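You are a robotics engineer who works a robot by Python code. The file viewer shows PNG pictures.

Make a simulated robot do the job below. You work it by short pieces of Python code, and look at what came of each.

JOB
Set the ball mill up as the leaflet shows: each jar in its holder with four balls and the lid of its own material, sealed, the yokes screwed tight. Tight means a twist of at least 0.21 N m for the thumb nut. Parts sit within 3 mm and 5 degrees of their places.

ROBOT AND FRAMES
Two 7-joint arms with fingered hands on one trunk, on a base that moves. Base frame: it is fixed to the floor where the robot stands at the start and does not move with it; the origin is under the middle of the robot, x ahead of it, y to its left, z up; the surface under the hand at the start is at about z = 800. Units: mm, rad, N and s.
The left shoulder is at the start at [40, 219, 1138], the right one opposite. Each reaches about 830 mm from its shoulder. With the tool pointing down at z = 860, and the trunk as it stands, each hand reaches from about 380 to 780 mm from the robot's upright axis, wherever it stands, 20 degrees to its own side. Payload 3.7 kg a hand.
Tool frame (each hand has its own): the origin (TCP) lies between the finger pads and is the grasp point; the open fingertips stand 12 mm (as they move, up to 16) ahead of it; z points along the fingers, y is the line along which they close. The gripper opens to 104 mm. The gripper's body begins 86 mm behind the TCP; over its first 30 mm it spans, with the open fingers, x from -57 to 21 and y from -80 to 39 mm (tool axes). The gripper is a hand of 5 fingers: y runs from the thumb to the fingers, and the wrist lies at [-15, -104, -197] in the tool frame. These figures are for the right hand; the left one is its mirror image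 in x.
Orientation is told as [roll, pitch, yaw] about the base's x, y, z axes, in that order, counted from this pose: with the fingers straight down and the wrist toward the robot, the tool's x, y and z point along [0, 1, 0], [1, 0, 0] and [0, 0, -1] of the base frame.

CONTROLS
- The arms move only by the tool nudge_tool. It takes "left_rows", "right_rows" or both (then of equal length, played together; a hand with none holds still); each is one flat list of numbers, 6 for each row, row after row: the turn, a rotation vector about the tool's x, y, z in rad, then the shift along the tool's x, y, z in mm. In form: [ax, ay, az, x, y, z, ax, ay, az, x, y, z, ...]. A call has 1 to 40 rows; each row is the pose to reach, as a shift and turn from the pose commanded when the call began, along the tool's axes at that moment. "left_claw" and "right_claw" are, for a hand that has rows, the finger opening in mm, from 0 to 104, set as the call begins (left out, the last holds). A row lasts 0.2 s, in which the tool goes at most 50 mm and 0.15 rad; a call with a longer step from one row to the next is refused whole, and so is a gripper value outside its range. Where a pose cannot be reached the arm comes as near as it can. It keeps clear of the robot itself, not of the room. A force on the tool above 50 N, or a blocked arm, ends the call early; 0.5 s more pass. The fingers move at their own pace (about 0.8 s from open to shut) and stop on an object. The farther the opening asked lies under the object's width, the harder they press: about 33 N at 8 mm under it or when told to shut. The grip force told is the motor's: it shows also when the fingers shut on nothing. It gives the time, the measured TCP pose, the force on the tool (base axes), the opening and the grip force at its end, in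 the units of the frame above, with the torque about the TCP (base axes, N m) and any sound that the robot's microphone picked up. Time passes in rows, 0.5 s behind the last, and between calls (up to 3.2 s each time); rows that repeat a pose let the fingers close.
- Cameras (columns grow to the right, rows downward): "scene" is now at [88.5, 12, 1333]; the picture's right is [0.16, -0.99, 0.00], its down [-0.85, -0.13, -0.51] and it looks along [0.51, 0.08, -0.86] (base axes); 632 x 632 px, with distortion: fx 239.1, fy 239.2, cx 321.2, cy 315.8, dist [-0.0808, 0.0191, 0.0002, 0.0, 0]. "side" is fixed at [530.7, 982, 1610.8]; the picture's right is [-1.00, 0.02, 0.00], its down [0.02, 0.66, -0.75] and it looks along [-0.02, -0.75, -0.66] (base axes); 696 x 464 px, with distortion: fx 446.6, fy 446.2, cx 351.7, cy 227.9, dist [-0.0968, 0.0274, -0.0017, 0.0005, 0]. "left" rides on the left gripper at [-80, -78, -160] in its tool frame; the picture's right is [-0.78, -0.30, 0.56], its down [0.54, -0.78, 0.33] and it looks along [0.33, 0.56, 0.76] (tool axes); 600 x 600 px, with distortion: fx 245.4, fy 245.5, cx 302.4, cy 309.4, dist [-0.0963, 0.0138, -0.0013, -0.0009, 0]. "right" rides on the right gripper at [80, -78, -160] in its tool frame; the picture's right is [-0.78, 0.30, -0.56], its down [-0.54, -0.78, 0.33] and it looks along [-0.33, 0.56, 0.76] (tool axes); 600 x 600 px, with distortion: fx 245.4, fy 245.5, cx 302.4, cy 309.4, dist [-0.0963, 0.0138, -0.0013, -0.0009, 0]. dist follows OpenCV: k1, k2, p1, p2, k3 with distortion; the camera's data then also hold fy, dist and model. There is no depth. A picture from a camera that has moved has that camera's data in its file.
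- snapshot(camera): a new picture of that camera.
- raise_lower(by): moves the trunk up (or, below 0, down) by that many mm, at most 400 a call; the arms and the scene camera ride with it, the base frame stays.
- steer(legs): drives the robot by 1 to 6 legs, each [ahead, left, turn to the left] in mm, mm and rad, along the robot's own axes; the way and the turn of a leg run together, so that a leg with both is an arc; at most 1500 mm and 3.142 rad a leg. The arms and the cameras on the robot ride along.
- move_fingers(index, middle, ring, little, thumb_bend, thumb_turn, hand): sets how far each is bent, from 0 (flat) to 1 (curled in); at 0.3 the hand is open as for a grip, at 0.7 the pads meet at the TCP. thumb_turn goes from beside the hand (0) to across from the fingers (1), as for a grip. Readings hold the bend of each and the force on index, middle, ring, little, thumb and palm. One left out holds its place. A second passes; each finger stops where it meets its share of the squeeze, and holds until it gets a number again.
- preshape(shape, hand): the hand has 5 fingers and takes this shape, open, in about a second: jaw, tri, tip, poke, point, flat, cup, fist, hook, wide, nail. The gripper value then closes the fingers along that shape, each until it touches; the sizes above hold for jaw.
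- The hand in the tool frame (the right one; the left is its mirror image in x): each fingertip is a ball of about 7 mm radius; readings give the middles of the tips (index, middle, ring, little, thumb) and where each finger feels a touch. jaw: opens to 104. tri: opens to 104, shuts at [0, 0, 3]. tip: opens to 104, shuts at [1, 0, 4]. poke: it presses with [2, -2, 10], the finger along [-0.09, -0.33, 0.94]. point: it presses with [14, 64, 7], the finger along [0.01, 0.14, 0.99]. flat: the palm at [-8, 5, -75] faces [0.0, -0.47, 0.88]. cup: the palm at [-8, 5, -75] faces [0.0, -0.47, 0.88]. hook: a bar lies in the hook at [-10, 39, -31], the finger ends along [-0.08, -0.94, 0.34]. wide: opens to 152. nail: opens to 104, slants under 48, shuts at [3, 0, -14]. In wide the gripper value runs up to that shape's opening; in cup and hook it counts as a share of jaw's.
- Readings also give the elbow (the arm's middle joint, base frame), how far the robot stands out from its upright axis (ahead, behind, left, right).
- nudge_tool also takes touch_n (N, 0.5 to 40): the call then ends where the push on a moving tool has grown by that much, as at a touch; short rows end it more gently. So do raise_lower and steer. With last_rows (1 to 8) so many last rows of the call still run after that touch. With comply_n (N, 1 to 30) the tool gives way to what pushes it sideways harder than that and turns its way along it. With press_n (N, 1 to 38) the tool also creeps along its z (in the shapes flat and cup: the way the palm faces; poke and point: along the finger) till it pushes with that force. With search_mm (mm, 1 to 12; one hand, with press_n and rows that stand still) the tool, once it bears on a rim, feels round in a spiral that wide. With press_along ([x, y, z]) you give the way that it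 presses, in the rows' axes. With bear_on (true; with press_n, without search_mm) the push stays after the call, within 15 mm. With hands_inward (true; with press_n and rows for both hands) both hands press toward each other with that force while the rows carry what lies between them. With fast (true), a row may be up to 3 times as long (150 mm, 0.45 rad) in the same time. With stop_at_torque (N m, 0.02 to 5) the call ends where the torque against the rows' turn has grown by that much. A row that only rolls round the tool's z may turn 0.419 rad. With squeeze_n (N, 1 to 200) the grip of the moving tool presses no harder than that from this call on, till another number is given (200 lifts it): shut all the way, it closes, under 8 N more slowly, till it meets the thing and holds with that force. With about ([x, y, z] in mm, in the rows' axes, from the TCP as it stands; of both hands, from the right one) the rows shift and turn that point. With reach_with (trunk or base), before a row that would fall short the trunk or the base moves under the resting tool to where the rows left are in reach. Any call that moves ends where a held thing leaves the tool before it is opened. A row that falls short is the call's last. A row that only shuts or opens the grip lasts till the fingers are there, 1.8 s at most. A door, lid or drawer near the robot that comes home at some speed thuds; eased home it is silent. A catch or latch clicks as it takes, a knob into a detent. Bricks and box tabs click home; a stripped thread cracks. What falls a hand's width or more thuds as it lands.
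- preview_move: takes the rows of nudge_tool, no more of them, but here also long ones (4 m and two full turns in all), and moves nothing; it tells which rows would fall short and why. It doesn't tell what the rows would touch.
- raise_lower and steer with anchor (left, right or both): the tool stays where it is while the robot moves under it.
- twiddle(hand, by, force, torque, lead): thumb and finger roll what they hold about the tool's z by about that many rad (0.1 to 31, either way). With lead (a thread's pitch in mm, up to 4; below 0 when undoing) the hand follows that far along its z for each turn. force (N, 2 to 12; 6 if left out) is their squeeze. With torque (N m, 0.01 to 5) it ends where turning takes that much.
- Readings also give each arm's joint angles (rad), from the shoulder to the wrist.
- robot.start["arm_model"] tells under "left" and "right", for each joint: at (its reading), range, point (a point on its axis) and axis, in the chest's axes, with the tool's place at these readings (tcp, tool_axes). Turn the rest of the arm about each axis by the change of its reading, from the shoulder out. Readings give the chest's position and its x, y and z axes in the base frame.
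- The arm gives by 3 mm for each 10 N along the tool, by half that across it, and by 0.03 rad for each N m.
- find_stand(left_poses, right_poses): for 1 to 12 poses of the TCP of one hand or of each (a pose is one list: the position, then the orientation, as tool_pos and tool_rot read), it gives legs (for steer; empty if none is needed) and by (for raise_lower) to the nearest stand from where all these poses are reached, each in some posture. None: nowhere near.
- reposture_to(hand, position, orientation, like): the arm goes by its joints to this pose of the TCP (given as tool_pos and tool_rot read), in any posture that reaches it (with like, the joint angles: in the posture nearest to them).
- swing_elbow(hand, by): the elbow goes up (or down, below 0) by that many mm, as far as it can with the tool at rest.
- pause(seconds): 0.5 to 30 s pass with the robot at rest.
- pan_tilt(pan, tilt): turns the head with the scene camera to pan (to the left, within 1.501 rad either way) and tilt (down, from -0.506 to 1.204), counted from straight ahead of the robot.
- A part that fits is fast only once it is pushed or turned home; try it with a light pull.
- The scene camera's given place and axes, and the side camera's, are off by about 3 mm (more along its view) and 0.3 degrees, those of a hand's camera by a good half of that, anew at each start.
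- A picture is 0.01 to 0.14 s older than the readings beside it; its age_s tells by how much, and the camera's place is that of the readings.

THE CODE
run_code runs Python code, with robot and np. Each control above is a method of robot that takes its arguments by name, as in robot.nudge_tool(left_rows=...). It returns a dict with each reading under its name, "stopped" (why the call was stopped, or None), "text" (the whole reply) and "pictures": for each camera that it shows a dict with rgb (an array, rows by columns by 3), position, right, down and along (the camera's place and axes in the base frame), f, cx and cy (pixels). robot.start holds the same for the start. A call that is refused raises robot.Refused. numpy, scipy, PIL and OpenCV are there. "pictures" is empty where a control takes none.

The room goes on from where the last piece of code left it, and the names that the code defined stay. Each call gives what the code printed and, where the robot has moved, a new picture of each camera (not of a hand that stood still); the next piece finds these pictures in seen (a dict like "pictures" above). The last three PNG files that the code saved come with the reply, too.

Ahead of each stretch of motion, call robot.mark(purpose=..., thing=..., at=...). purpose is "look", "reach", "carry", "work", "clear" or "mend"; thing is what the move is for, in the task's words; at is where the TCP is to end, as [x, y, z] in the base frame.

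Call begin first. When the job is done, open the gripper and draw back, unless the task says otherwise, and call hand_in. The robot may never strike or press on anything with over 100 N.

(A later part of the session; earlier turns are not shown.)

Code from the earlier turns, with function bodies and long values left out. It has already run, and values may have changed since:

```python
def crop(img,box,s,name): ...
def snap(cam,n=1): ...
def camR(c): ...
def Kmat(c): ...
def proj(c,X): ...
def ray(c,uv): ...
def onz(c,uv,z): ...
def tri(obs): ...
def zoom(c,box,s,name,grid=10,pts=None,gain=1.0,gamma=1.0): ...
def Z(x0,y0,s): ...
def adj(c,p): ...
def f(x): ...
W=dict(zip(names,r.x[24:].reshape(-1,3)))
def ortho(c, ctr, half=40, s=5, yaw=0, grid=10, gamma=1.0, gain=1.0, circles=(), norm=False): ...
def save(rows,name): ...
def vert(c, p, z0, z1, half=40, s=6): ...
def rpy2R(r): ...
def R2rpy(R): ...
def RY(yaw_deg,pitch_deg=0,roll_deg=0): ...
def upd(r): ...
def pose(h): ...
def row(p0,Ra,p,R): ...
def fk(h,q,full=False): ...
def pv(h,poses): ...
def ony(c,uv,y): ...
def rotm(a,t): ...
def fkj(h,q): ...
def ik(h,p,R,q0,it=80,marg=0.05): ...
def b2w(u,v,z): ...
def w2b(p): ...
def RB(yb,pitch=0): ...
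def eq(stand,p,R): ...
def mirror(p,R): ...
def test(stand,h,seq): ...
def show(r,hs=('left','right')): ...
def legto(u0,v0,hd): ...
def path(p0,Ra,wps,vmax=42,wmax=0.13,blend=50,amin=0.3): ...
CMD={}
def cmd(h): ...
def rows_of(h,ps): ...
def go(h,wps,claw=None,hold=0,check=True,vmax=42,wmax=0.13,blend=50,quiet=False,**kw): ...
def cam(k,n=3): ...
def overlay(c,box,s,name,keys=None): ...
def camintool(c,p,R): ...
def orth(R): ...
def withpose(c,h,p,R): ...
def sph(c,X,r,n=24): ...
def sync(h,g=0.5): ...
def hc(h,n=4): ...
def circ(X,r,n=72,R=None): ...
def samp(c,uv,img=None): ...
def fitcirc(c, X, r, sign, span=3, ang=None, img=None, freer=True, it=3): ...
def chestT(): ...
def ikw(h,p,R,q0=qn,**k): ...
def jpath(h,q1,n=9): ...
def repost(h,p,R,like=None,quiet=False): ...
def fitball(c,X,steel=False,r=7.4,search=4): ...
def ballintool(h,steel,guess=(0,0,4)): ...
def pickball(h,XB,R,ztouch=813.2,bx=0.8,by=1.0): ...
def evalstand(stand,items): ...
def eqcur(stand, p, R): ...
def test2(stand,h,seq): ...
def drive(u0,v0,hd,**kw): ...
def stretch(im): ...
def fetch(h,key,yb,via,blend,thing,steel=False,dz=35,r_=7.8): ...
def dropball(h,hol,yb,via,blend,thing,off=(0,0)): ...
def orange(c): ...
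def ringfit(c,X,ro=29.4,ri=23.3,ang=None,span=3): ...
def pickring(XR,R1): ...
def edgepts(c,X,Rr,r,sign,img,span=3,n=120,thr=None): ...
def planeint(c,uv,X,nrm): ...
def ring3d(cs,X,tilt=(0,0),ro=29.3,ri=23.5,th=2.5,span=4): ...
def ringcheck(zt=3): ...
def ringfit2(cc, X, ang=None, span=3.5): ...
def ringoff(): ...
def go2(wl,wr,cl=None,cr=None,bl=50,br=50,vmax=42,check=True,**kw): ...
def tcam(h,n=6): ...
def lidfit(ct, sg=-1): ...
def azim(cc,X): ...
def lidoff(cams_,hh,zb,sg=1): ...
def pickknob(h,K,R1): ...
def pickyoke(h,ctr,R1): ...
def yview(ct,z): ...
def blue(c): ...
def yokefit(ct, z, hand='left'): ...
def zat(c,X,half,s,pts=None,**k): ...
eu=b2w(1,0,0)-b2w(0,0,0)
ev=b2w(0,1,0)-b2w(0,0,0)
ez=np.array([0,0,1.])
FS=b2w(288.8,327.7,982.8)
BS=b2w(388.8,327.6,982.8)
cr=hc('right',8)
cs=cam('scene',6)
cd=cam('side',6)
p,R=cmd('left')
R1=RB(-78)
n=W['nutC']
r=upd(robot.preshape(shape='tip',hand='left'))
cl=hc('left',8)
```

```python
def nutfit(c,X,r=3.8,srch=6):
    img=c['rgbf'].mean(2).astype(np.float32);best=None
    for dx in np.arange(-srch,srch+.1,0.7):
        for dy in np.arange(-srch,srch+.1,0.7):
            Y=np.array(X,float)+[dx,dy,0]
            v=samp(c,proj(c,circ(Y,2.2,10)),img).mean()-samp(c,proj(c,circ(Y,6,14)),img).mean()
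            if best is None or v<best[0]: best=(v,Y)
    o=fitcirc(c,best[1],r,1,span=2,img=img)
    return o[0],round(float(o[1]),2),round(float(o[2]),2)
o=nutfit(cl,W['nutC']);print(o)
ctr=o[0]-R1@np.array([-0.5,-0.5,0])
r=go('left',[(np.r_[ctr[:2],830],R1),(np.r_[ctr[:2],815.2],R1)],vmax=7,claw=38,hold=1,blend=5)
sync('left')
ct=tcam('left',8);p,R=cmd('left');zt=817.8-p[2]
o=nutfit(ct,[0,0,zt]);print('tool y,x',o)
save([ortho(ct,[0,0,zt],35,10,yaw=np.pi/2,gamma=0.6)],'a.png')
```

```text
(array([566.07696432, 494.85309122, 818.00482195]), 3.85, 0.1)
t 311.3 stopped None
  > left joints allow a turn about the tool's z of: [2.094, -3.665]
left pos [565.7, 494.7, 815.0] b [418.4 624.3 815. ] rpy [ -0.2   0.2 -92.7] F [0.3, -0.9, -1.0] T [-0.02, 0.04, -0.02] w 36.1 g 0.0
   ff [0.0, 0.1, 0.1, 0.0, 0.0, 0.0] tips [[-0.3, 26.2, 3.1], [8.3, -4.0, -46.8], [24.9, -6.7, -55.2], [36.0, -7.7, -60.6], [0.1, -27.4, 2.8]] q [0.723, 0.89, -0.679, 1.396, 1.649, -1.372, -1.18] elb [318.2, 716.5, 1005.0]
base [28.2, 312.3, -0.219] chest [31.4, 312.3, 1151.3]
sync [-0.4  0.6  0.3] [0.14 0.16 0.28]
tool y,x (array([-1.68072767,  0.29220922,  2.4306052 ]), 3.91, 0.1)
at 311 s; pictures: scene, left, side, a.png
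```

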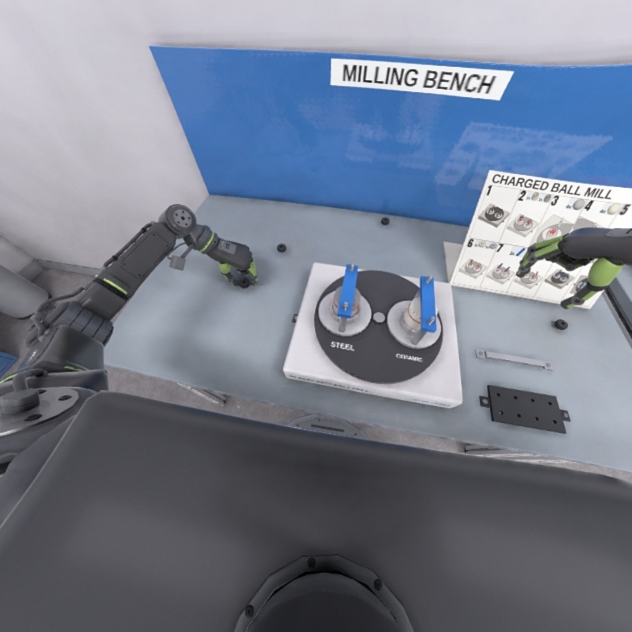

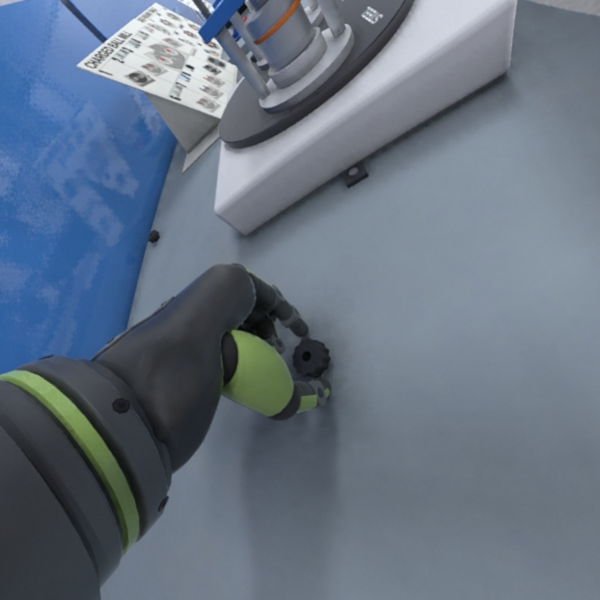

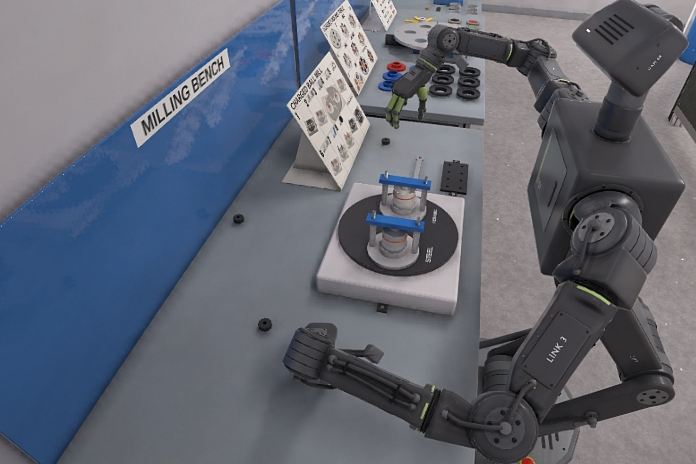

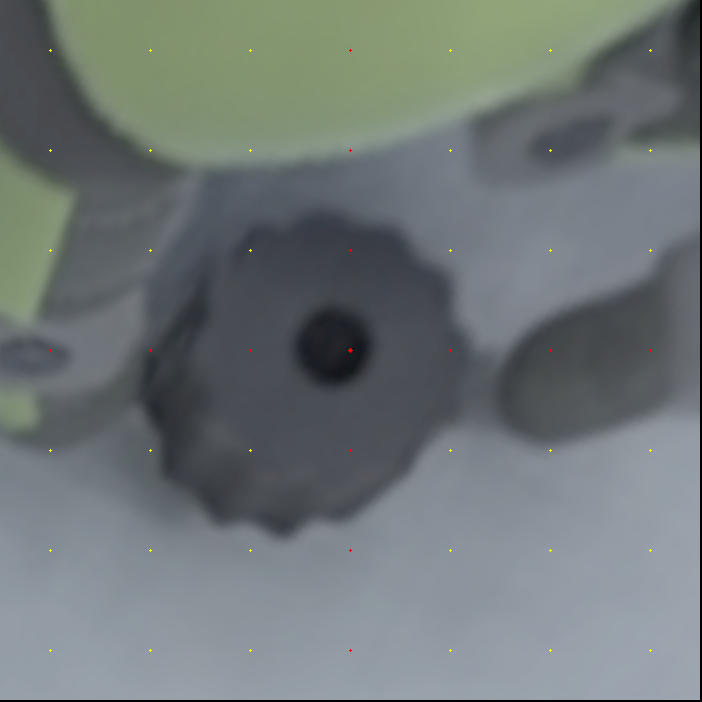

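```python
p,R=cmd('left')
p1=p+R@np.array([0.3,-1.1,0.7])
r=go('left',[(p1,R)],claw=16,hold=4,squeeze_n=9)
ct=tcam('left',8);zt=817.8-p1[2]
o=nutfit(ct,[0,0,zt]);print('tool y,x',o);im1=ortho(ct,[0,0,zt],30,10,yaw=np.pi/2,gamma=0.6)
robot.mark(purpose="carry",thing="thumb nut to the steel jar's front stud",at=[float(v) for v in FS+14*ez])
if min(r['left_finger forces'][0],r['left_finger forces'][4])>4:
    r=go('left',[(p1+16*ez,R)],vmax=8)
    ct=tcam('left',8);o=nutfit(ct,[0,0,zt]);print('tool y,x',o)
    save([im1,ortho(ct,[0,0,zt],30,10,yaw=np.pi/2,gamma=0.6)],'a.png')
```

```text
t 312.8 stopped None
  > left joints allow a turn about the tool's z of: [2.094, -3.665]
left pos [565.0, 495.3, 815.1] b [417.6 624.7 815.1] rpy [ -0.2   0.2 -92.7] F [-0.4, 0.8, 0.3] T [0.02, -0.01, 0.02] w 23.7 g 9.2
   ff [9.2, 0.0, 0.0, 0.0, 8.7, 0.0] tips [[0.2, 17.4, 3.6], [7.6, -3.5, -54.0], [24.9, -7.1, -62.2], [36.6, -8.2, -68.1], [0.1, -22.0, 2.7]] q [0.723, 0.89, -0.679, 1.391, 1.649, -1.374, -1.187] elb [318.2, 716.5, 1005.0]
    left_mean force [0.11, -0.04, 0.41]
    left_touch [[0.5, 13.1, 3.8], None, None, None, [-2.1, -16.3, 3.6]]
base [28.2, 312.3, -0.219] chest [31.4, 312.3, 1151.3]
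tool y,x (array([-1.49775304, -0.92881097,  3.1297556 ]), 3.89, 0.09)
t 313.9 stopped None
  > left joints allow a turn about the tool's z of: [2.094, -2.443]
left pos [565.6, 495.8, 828.9] b [418.  625.3 828.9] rpy [ -0.2   0.2 -92.7] F [-0.3, -0.3, -1.0] T [0.0, 0.0, -0.01] w 23.8 g 8.5
   ff [9.1, 0.0, 0.0, 0.1, 8.7, 0.0] tips [[-0.7, 19.1, 3.9], [8.6, -2.6, -58.2], [25.2, -4.8, -65.0], [36.5, -6.0, -70.4], [0.1, -22.0, 2.7]] q [0.742, 0.902, -0.67, 1.415, 1.658, -1.396, -1.157] elb [314.2, 719.3, 1007.3]
    left_touch [[0.5, 12.9, 3.3], None, None, None, [-2.2, -16.3, 2.9]]
base [28.2, 312.3, -0.219] chest [31.3, 312.3, 1151.3]
tool y,x (array([-1.33872028, -0.9704545 ,  3.1297556 ]), 3.89, 0.09)
at 314 s; pictures: scene, left, side, a.png
```

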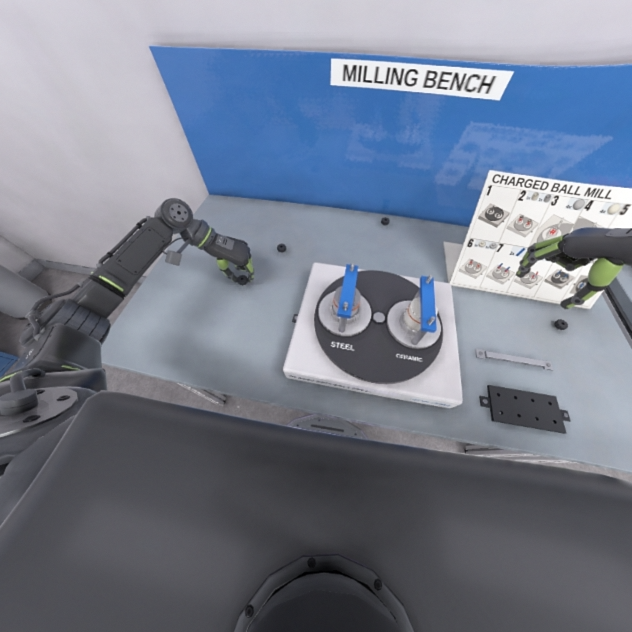

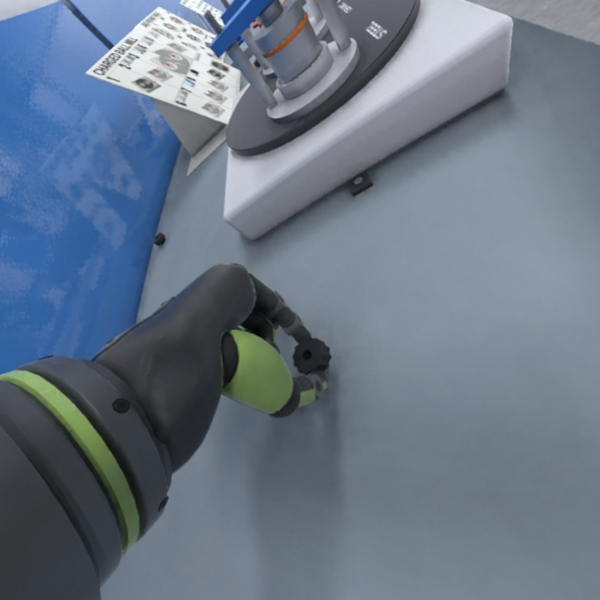

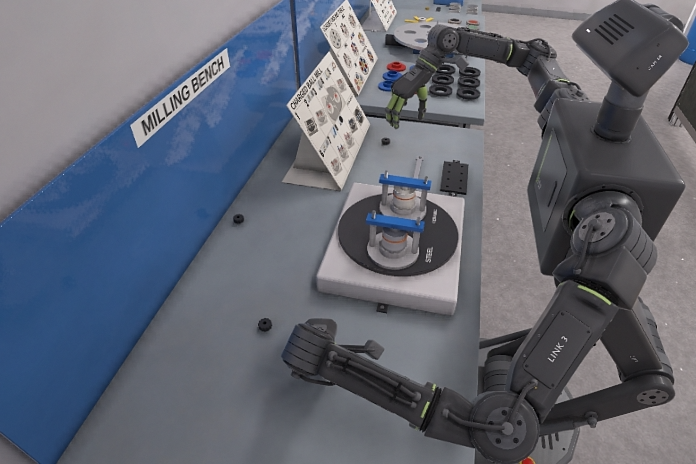

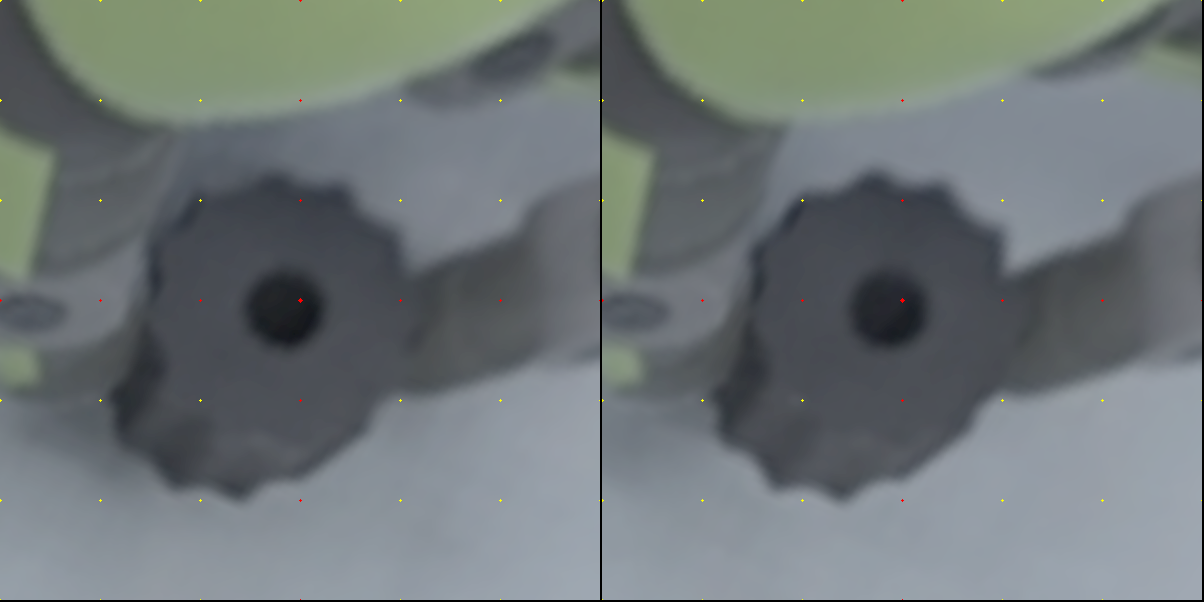

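```python
R1=RB(-88)
off=np.array([-1.0,-1.4,0])
pH=FS+17.5*ez-R1@off
p,R=cmd('left')
r=go('left',[(p+100*ez,R),(b2w(330,440,1030),RB(-85)),(pH+22*ez,R1),(pH,R1)],vmax=38,hold=2,blend=30)
sync('left')
cl=hc('left',6);cr=hc('right',6);cs=cam('scene',6);cd=cam('side',6)
ct=tcam('left',8);o=nutfit(ct,[0,0,zt]);print('tool y,x',o)
save([[vert(c,FS,935,1025,half=20,s=9) for c in (cl,cr,cs,cd)]],'a.png')
for c in (cl,cr,cs,cd): print(w2b(c['position']).round(0))
```

```text
t 317.4 stopped None
  > left joints allow a turn about the tool's z of: [3.142, -3.316]
left pos [363.7, 238.8, 999.5] b [289.5 324.8 999.5] rpy [ 1.000e-01  0.000e+00 -1.031e+02] F [0.5, 0.3, 0.4] T [-0.02, -0.02, 0.02] w 23.3 g 9.1
   ff [8.6, 0.1, 0.0, 0.0, 8.2, 0.0] tips [[0.3, 16.9, 4.1], [8.6, -2.6, -58.2], [25.2, -4.5, -64.7], [36.5, -6.0, -70.4], [0.1, -22.0, 2.7]] q [1.122, 0.471, -0.894, 2.107, 1.499, -1.511, -0.105] elb [407.7, 586.0, 1039.1]
    left_mean force [0.02, -0.1, -0.18]
    left_touch [[0.9, 12.7, 4.1], None, None, None, [-0.7, -16.1, 3.0]]
base [28.2, 312.3, -0.219] chest [30.9, 310.1, 1151.8]
sync [-1.  -1.3 -0.8] [-0.05 -0.06 -0.12]
tool y,x (array([-1.1899134 , -0.49296958,  3.1297556 ]), 3.99, 0.1)
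[ 207.  401. 1160.]
[ 254.  -18. 1189.]
[  37.  322. 1349.]
[ 259. 1085. 1609.]
at 317 s; pictures: scene, left, side, a.png
```

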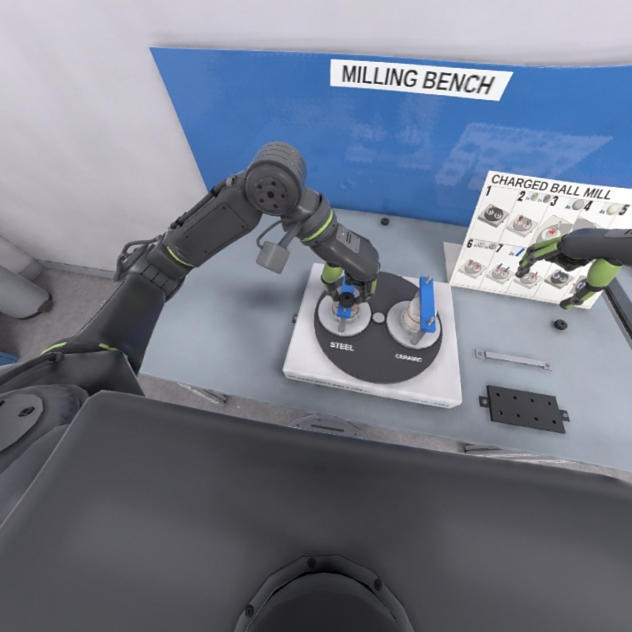

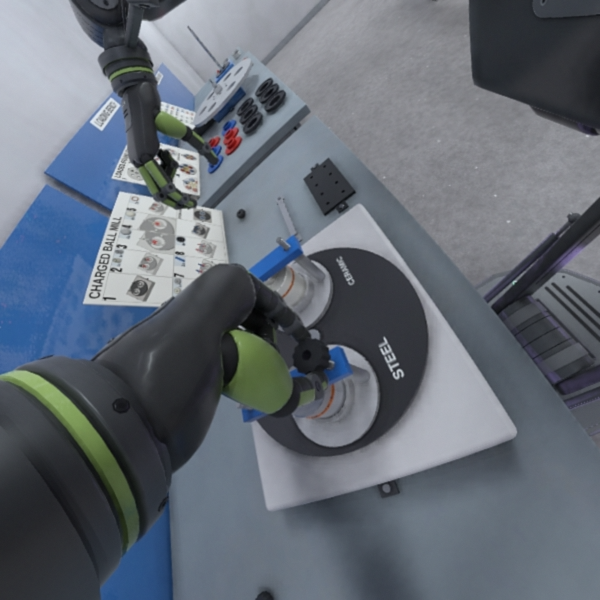

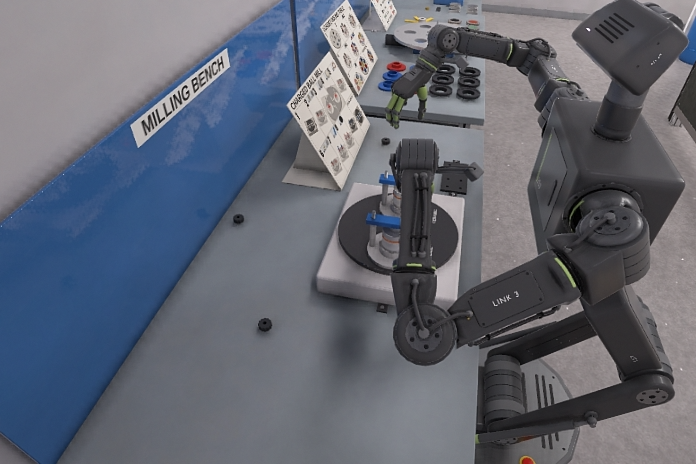

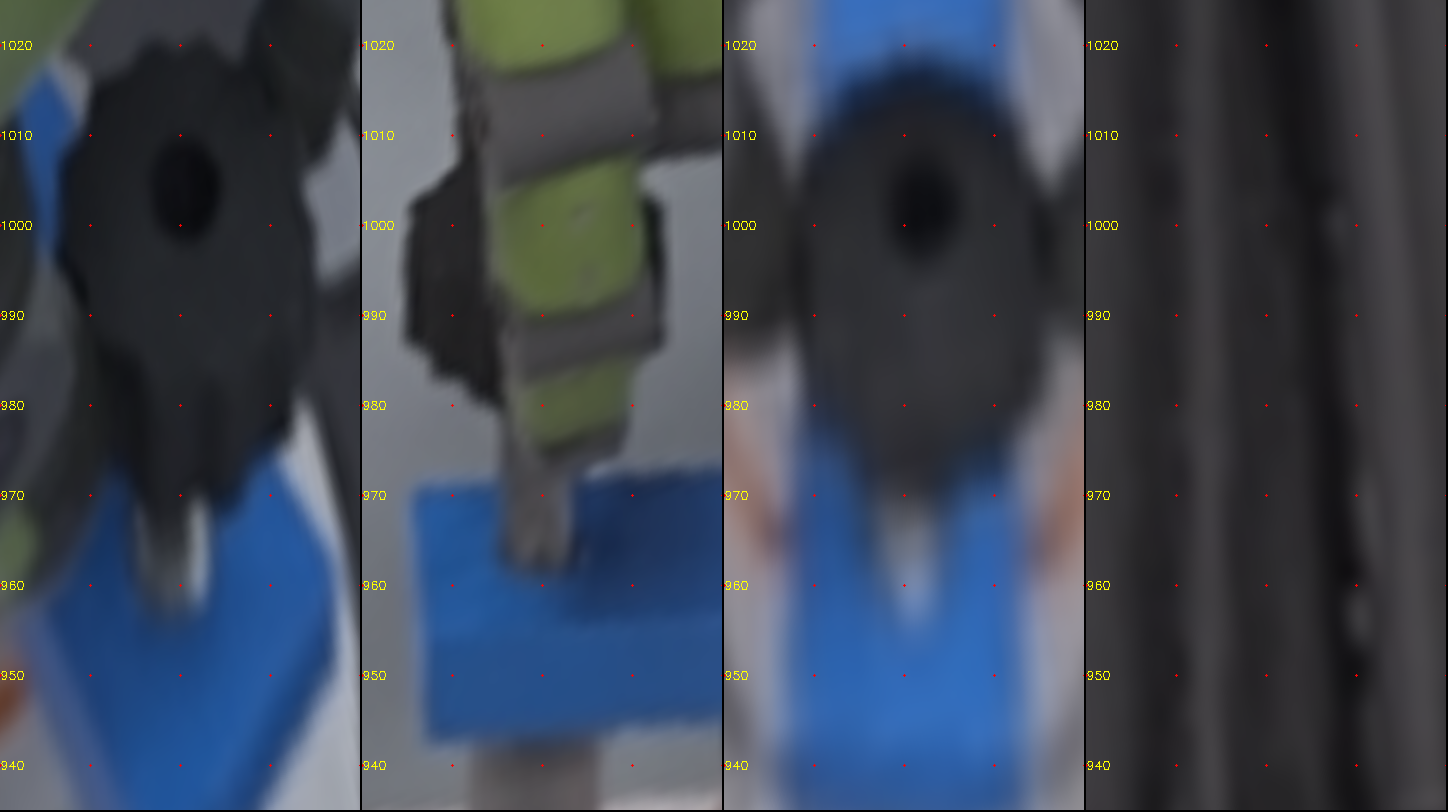

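```python
p,R=cmd('left')
p1=p+0.3*eu+1.75*ev
r=go('left',[(p1-1.5*ez,R),(p1-26*ez,R)],vmax=1.6,blend=0.3,touch_n=2.5)
sync('left')
cl=hc('left',6);cr=hc('right',6);cs=cam('scene',6)
ct=tcam('left',8);o=nutfit(ct,[0,0,zt]);print('tool y,x',o)
save([[vert(c,FS,935,1025,half=20,s=9) for c in (cl,cr,cs)]],'a.png')
```

```text
t 320.8 stopped stopped in row 14 (left hand): the force on the tool changed by as much as was asked; the commanded pose now lies on the row's line, as far along as the tool got
  > left joints allow a turn about the tool's z of: [3.142, -3.142]
  > stopped in row 14 (left hand): the force on the tool changed by as much as was asked; the commanded pose now lies on the row's line, as far along as the tool got
left pos [364.1, 240.2, 982.4] b [289.5 326.3 982.4] rpy [ 1.000e-01 -1.000e-01 -1.031e+02] F [-1.4, 0.0, 0.1] T [-0.01, 0.03, 0.06] w 23.5 g 9.4
   ff [8.9, 0.0, 0.0, 0.1, 8.3, 0.1] tips [[0.3, 16.9, 4.1], [8.6, -2.6, -58.2], [25.2, -4.5, -64.7], [36.5, -6.0, -70.4], [0.0, -21.1, 3.6]] q [1.082, 0.487, -0.909, 2.115, 1.468, -1.487, -0.129] elb [399.0, 590.6, 1029.9]
    left_touch [[-0.4, 12.8, 3.9], None, None, None, [-0.5, -16.0, 2.9]]
base [28.2, 312.3, -0.219] chest [30.8, 310.0, 1151.8]
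tool y,x (array([-1.27572625, -0.63232025,  3.1297556 ]), 4.06, 0.11)
at 321 s; pictures: scene, left, side, a.png
```

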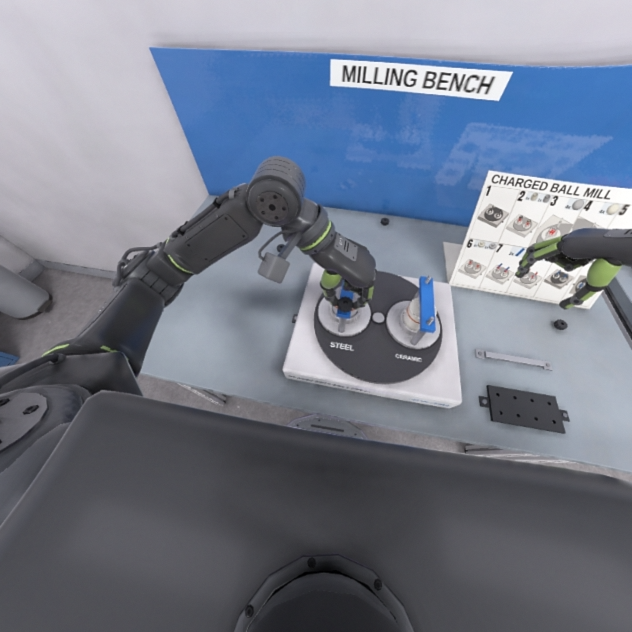

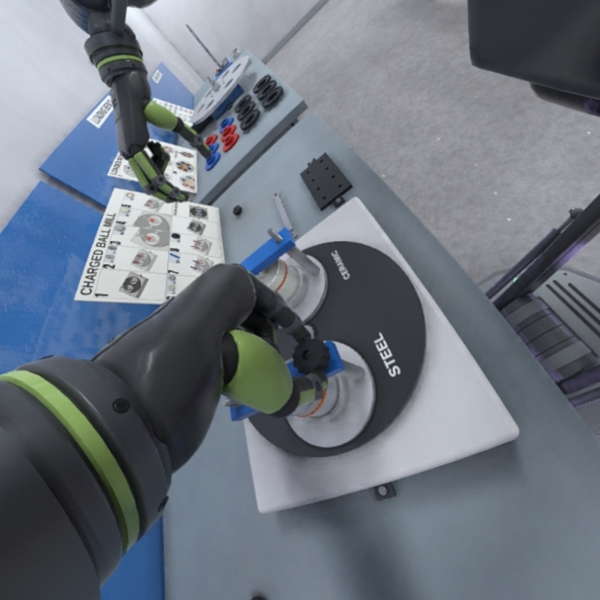

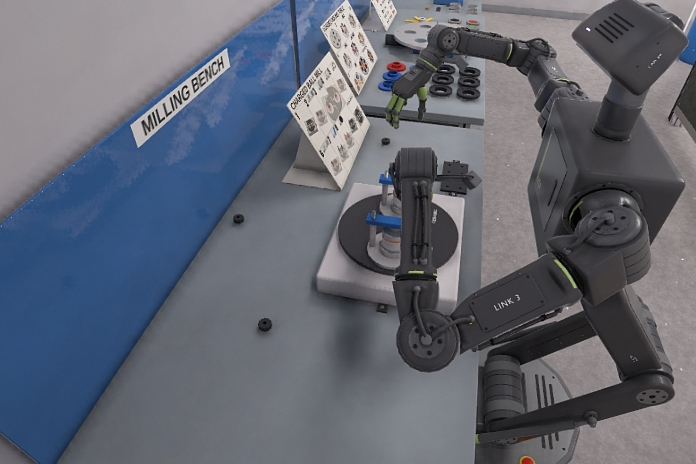

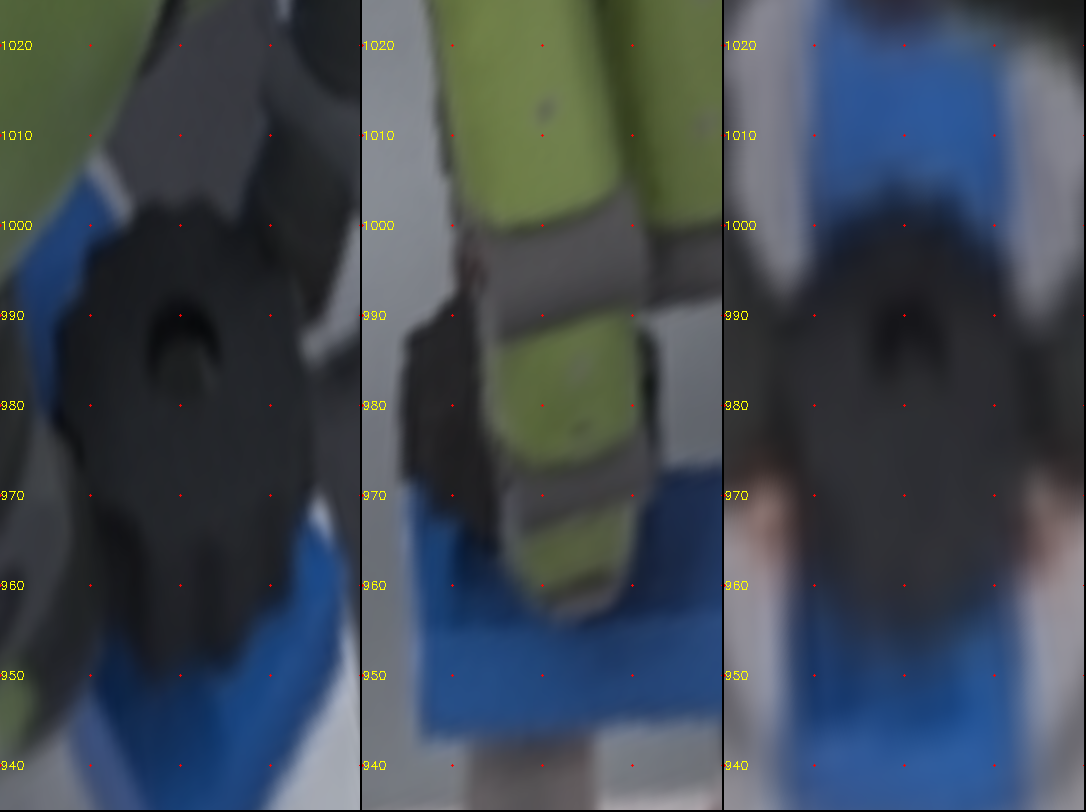

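```python
robot.mark(purpose="work",thing="thumb nut on the steel jar's front stud",at=[float(v) for v in FS-6*ez])
p,R=cmd('left')
r=go('left',[(p-8*ez-0.3*eu,R)],vmax=1.3,touch_n=4)
print(r['text'])
sync('left')
ct=tcam('left',8);o=nutfit(ct,[0,0,zt]);print('tool y,x',o)
cr=hc('right',6);cl=hc('left',6)
save([[vert(c,FS,935,1025,half=20,s=9) for c in (cl,cr)]],'a.png')
```

```text
t 322.2 stopped stopped in row 4 (left hand): the force on the tool changed by as much as was asked; the commanded pose now lies on the row's line, as far along as the tool got
  > left joints allow a turn about the tool's z of: [3.142, -3.142]
  > stopped in row 4 (left hand): the force on the tool changed by as much as was asked; the commanded pose now lies on the row's line, as far along as the tool got
left pos [364.6, 239.9, 982.2] b [290.1 326.1 982.2] rpy [ 1.000e-01 -1.000e-01 -1.031e+02] F [-1.9, -0.2, 1.4] T [-0.01, -0.01, 0.01] w 23.3 g 9.2
   ff [9.0, 0.0, 0.0, 0.0, 8.3, 0.0] tips [[0.3, 16.9, 4.1], [8.6, -2.6, -58.2], [25.2, -4.5, -64.7], [36.5, -6.0, -70.4], [0.0, -21.1, 3.6]] q [1.082, 0.487, -0.909, 2.11, 1.468, -1.485, -0.134] elb [400.3, 592.5, 1025.4]
    left_touch [[-0.1, 13.5, 3.8], None, None, None, [-0.9, -15.9, 2.8]]
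base [28.2, 312.3, -0.219] chest [30.6, 309.8, 1151.9]
time_s: 322.2
left_tool_pos: [364.6, 239.9, 982.2]
left_tool_rot: [0.002, -0.002, -1.8]
left_wrist_force: [-1.9, -0.2, 1.4]
left_torque: [-0.01, -0.01, 0.01]
left_width: 23.3
left_gripper_force: 9.2
left_shape: tip
left_bend: [0.61, 1.0, 1.0, 1.0, 0.59, 1.0]
left_finger forces: [9.0, 0.0, 0.0, 0.0, 8.3, 0.0]
left_fingertips: [[0.3, 16.9, 4.1], [8.6, -2.6, -58.2], [25.2, -4.5, -64.7], [36.5, -6.0, -70.4], [0.0, -21.1, 3.6]]
left_touch: [[-0.1, 13.5, 3.8], -, -, -, [-0.9, -15.9, 2.8]]
left_joint angles: [1.082, 0.487, -0.909, 2.11, 1.468, -1.485, -0.134]
left_elbow: [400.3, 592.5, 1025.4]
right_tool_pos: [349.2, -115.6, 1030.6]
right_tool_rot: [-0.004, 0.0, 0.513]
right_wrist_force: [-0.1, 0.2, 0.0]
right_torque: [-0.03, -0.01, 0.02]
right_width: 71.9
right_gripper_force: 0.0
right_shape: tri
right_bend: [0.43, 0.43, 0.95, 0.96, 0.42, 0.99]
right_finger forces: [0.1, 0.0, 0.0, 0.1, 0.1, 0.0]
right_fingertips: [[8.2, 42.5, 4.2], [-9.1, 41.8, 3.3], [-25.6, -7.0, -56.5], [-35.6, -8.2, -62.5], [0.7, -44.3, 3.6]]
right_joint angles: [1.836, 1.536, -1.583, 1.984, 1.854, -1.175, -0.286]
right_elbow: [-18.4, -225.3, 1160.1]
left joints allow a turn about the tool's z of: [3.142, -3.142]
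trunk travel left (down, up): [-390.0, 82.0]
robot x, y, heading: [28.2, 312.3, -0.219]
stands out: [468.0, 351.0, 426.0, 600.0]
chest position: [30.6, 309.8, 1151.9]
chest axes: [[0.9759, -0.2184, -0.0009], [0.2184, 0.9759, 0.0015], [0.0005, -0.0016, 1.0]]
head pan, tilt: [0.157, 1.03]
stopped in row 4 (left hand): the force on the tool changed by as much as was asked; the commanded pose now lies on the row's line, as far along as the tool got
tool y,x (array([-1.25650377, -1.07681638,  3.1297556 ]), 3.96, 0.1)
at 322 s; pictures: scene, side, a.png
```

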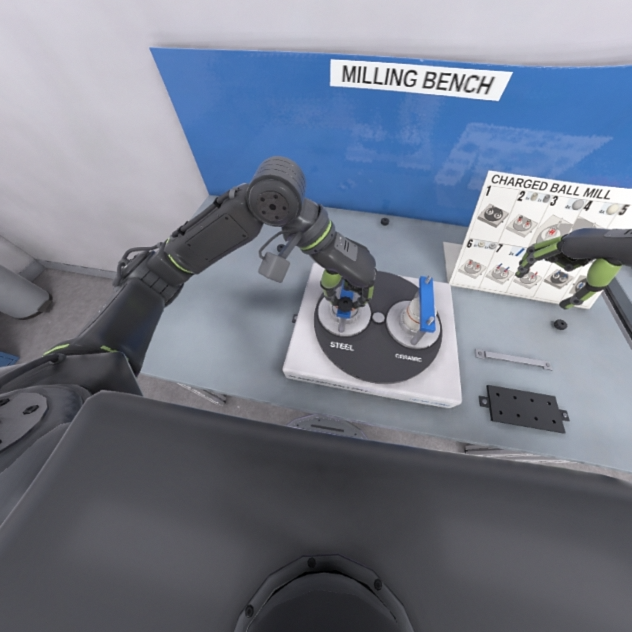

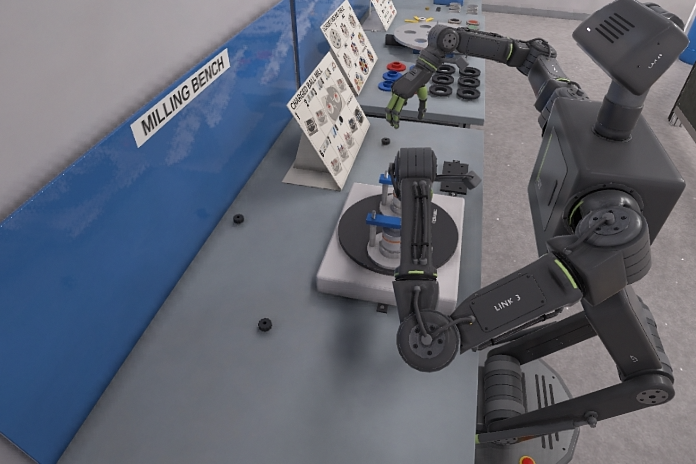

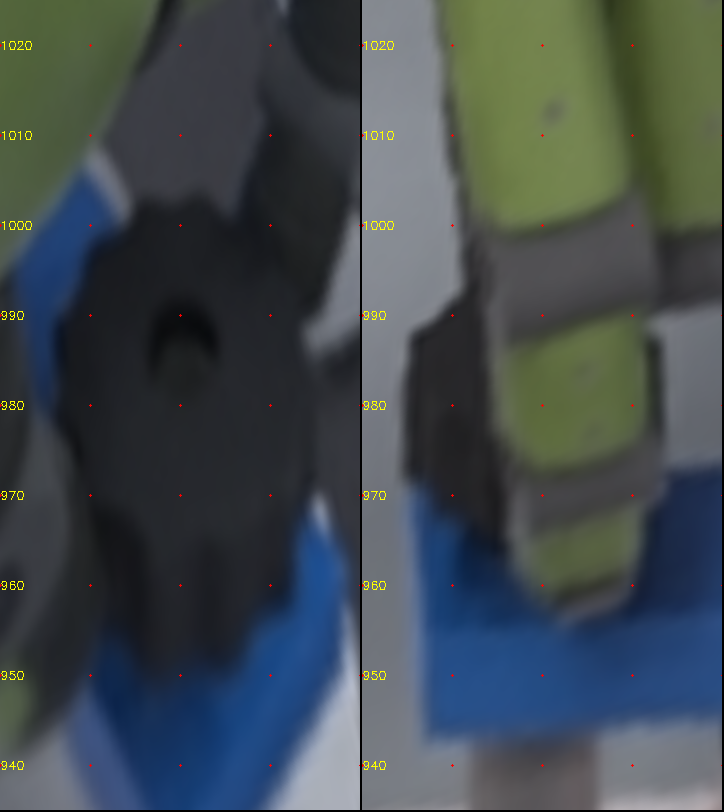

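```python
r=upd(robot.twiddle(hand='left',by=12.6,force=7,torque=0.28,lead=1.5));CMD.pop('left',None);show(r,('left',))
sync('left')
cr=hc('right',6);cl=hc('left',6);cs=cam('scene',6)
save([[vert(c,FS,935,1025,half=20,s=9) for c in (cl,cr,cs)]],'a.png')
```

```text
t 362.1 stopped None
  > fingers rolled: 12.584
  > strokes: 20
left pos [364.1, 240.2, 979.8] b [289.5 326.3 979.8] rpy [ 1.000e-01 -1.000e-01 -1.031e+02] F [-0.3, -0.1, -0.2] T [-0.04, -0.01, 0.0] w 31.5 g 0.2
   ff [0.1, 0.1, 0.0, 0.0, 0.0, 0.1] tips [[-0.6, 23.1, 4.6], [7.6, -2.7, -50.1], [24.9, -5.4, -59.3], [36.6, -7.2, -66.0], [1.1, -26.8, 2.3]] q [1.075, 0.49, -0.915, 2.115, 1.461, -1.482, -0.136] elb [398.1, 596.0, 1026.6]
base [28.2, 312.3, -0.219] chest [31.1, 309.6, 1151.9]
at 362 s; pictures: scene, left, side, a.png
```

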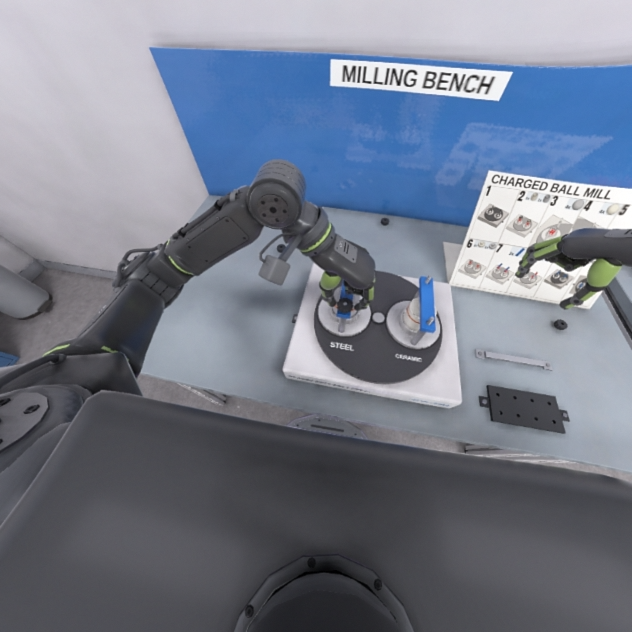

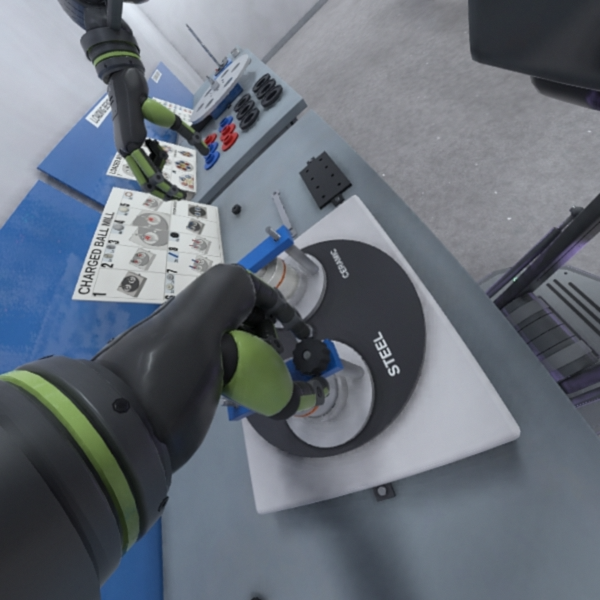

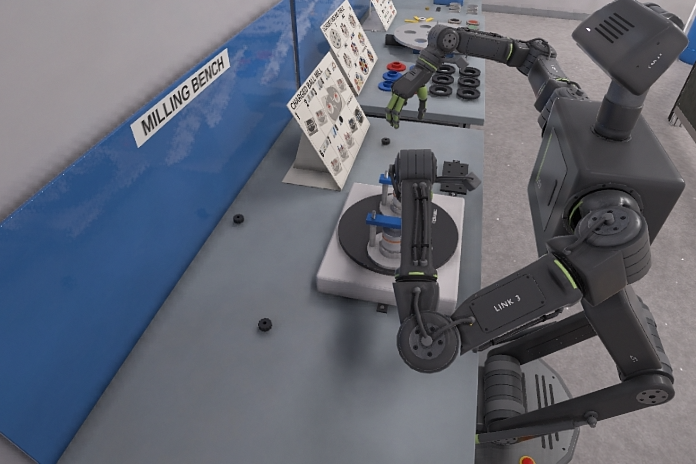

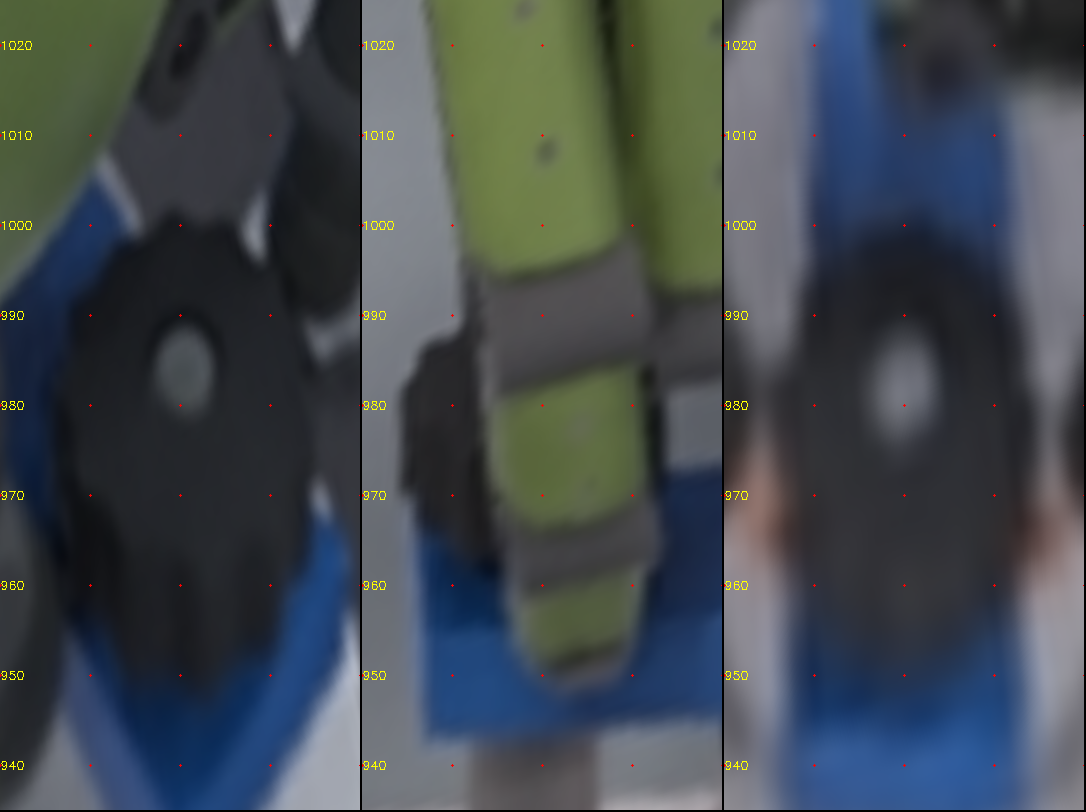

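```python
r=upd(robot.twiddle(hand='left',by=22,force=7,torque=0.28,lead=1.25));CMD.pop('left',None);show(r,('left',))
sync('left')
cr=hc('right',6);cl=hc('left',6);cs=cam('scene',6)
save([[vert(c,FS,935,1025,half=20,s=9) for c in (cl,cr,cs)]],'a.png')
```

```text
t 423.5 stopped None
  > fingers rolled: 18.884
  > strokes: 30
left pos [364.2, 240.1, 976.9] b [289.6 326.2 976.9] rpy [ 1.000e-01 -1.000e-01 -1.031e+02] F [-1.6, 0.1, -0.2] T [0.0, 0.0, -0.01] w 23.9 g 0.0
   ff [0.0, 0.0, 0.0, 0.0, 0.0, 0.0] tips [[-8.8, 18.3, 3.4], [9.1, -3.0, -51.4], [25.1, -6.1, -58.6], [36.2, -7.5, -65.3], [8.6, -21.7, 4.0]] q [1.07, 0.492, -0.916, 2.115, 1.456, -1.478, -0.14] elb [401.7, 593.4, 1025.1]
    left_mean force [0.45, 0.07, 0.16]
base [28.2, 312.3, -0.219] chest [31.1, 309.7, 1151.9]
at 424 s; pictures: scene, left, side, a.png
```

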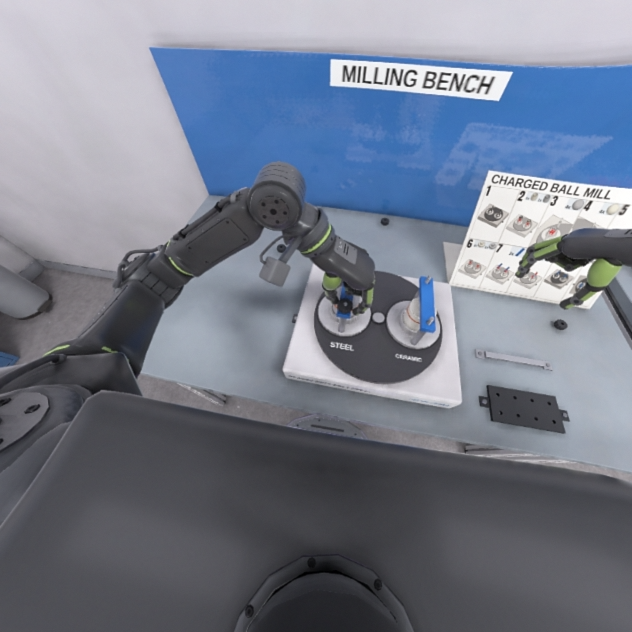

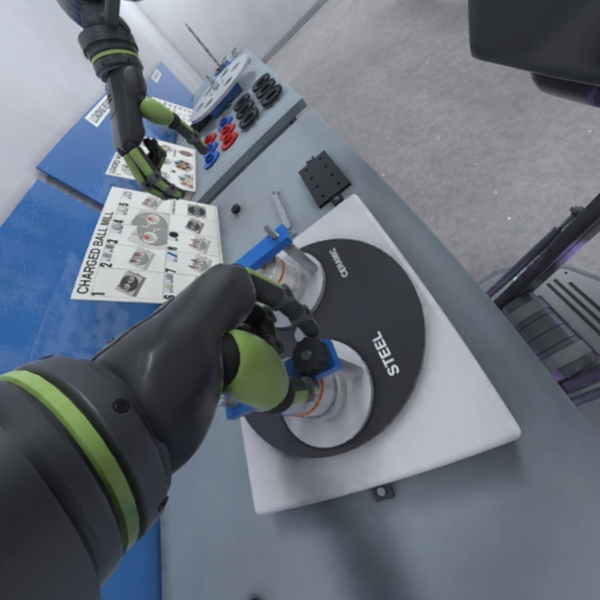

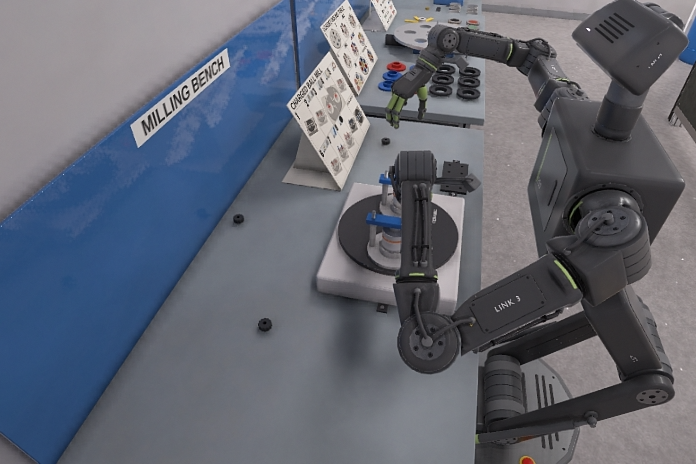

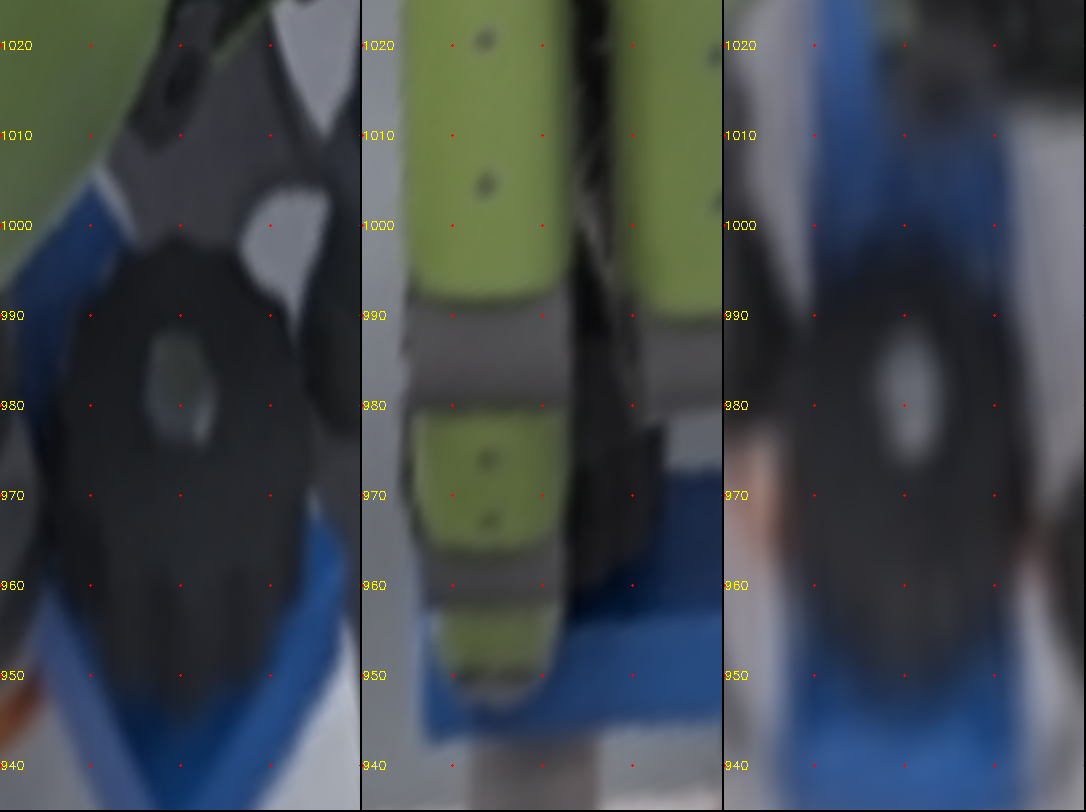

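```python
r=upd(robot.twiddle(hand='left',by=12,force=7,torque=0.28,lead=1.0));CMD.pop('left',None);show(r,('left',))
sync('left')
cr=hc('right',6);cl=hc('left',6);cs=cam('scene',6)
save([[vert(c,FS,935,1025,half=20,s=9) for c in (cl,cr,cs)]],'a.png')
```

```text
t 471.4 stopped None
  > fingers rolled: 12.008
  > strokes: 23
left pos [364.9, 240.2, 974.7] b [290.3 326.5 974.7] rpy [ 1.000e-01 -1.000e-01 -1.031e+02] F [0.2, 0.8, 0.0] T [-0.02, -0.02, 0.01] w 35.4 g 0.2
   ff [0.1, 0.0, 0.1, 0.1, 0.1, 0.0] tips [[-1.4, 23.3, 3.4], [7.4, -2.5, -51.2], [25.1, -6.1, -58.6], [37.2, -6.6, -65.5], [1.9, -25.4, 3.4]] q [1.065, 0.494, -0.92, 2.115, 1.452, -1.475, -0.143] elb [398.2, 592.2, 1024.0]
    left_mean force [0.95, 1.77, -0.24]
base [28.2, 312.3, -0.219] chest [31.5, 311.5, 1151.5]
at 471 s; pictures: scene, left, side, a.png
```

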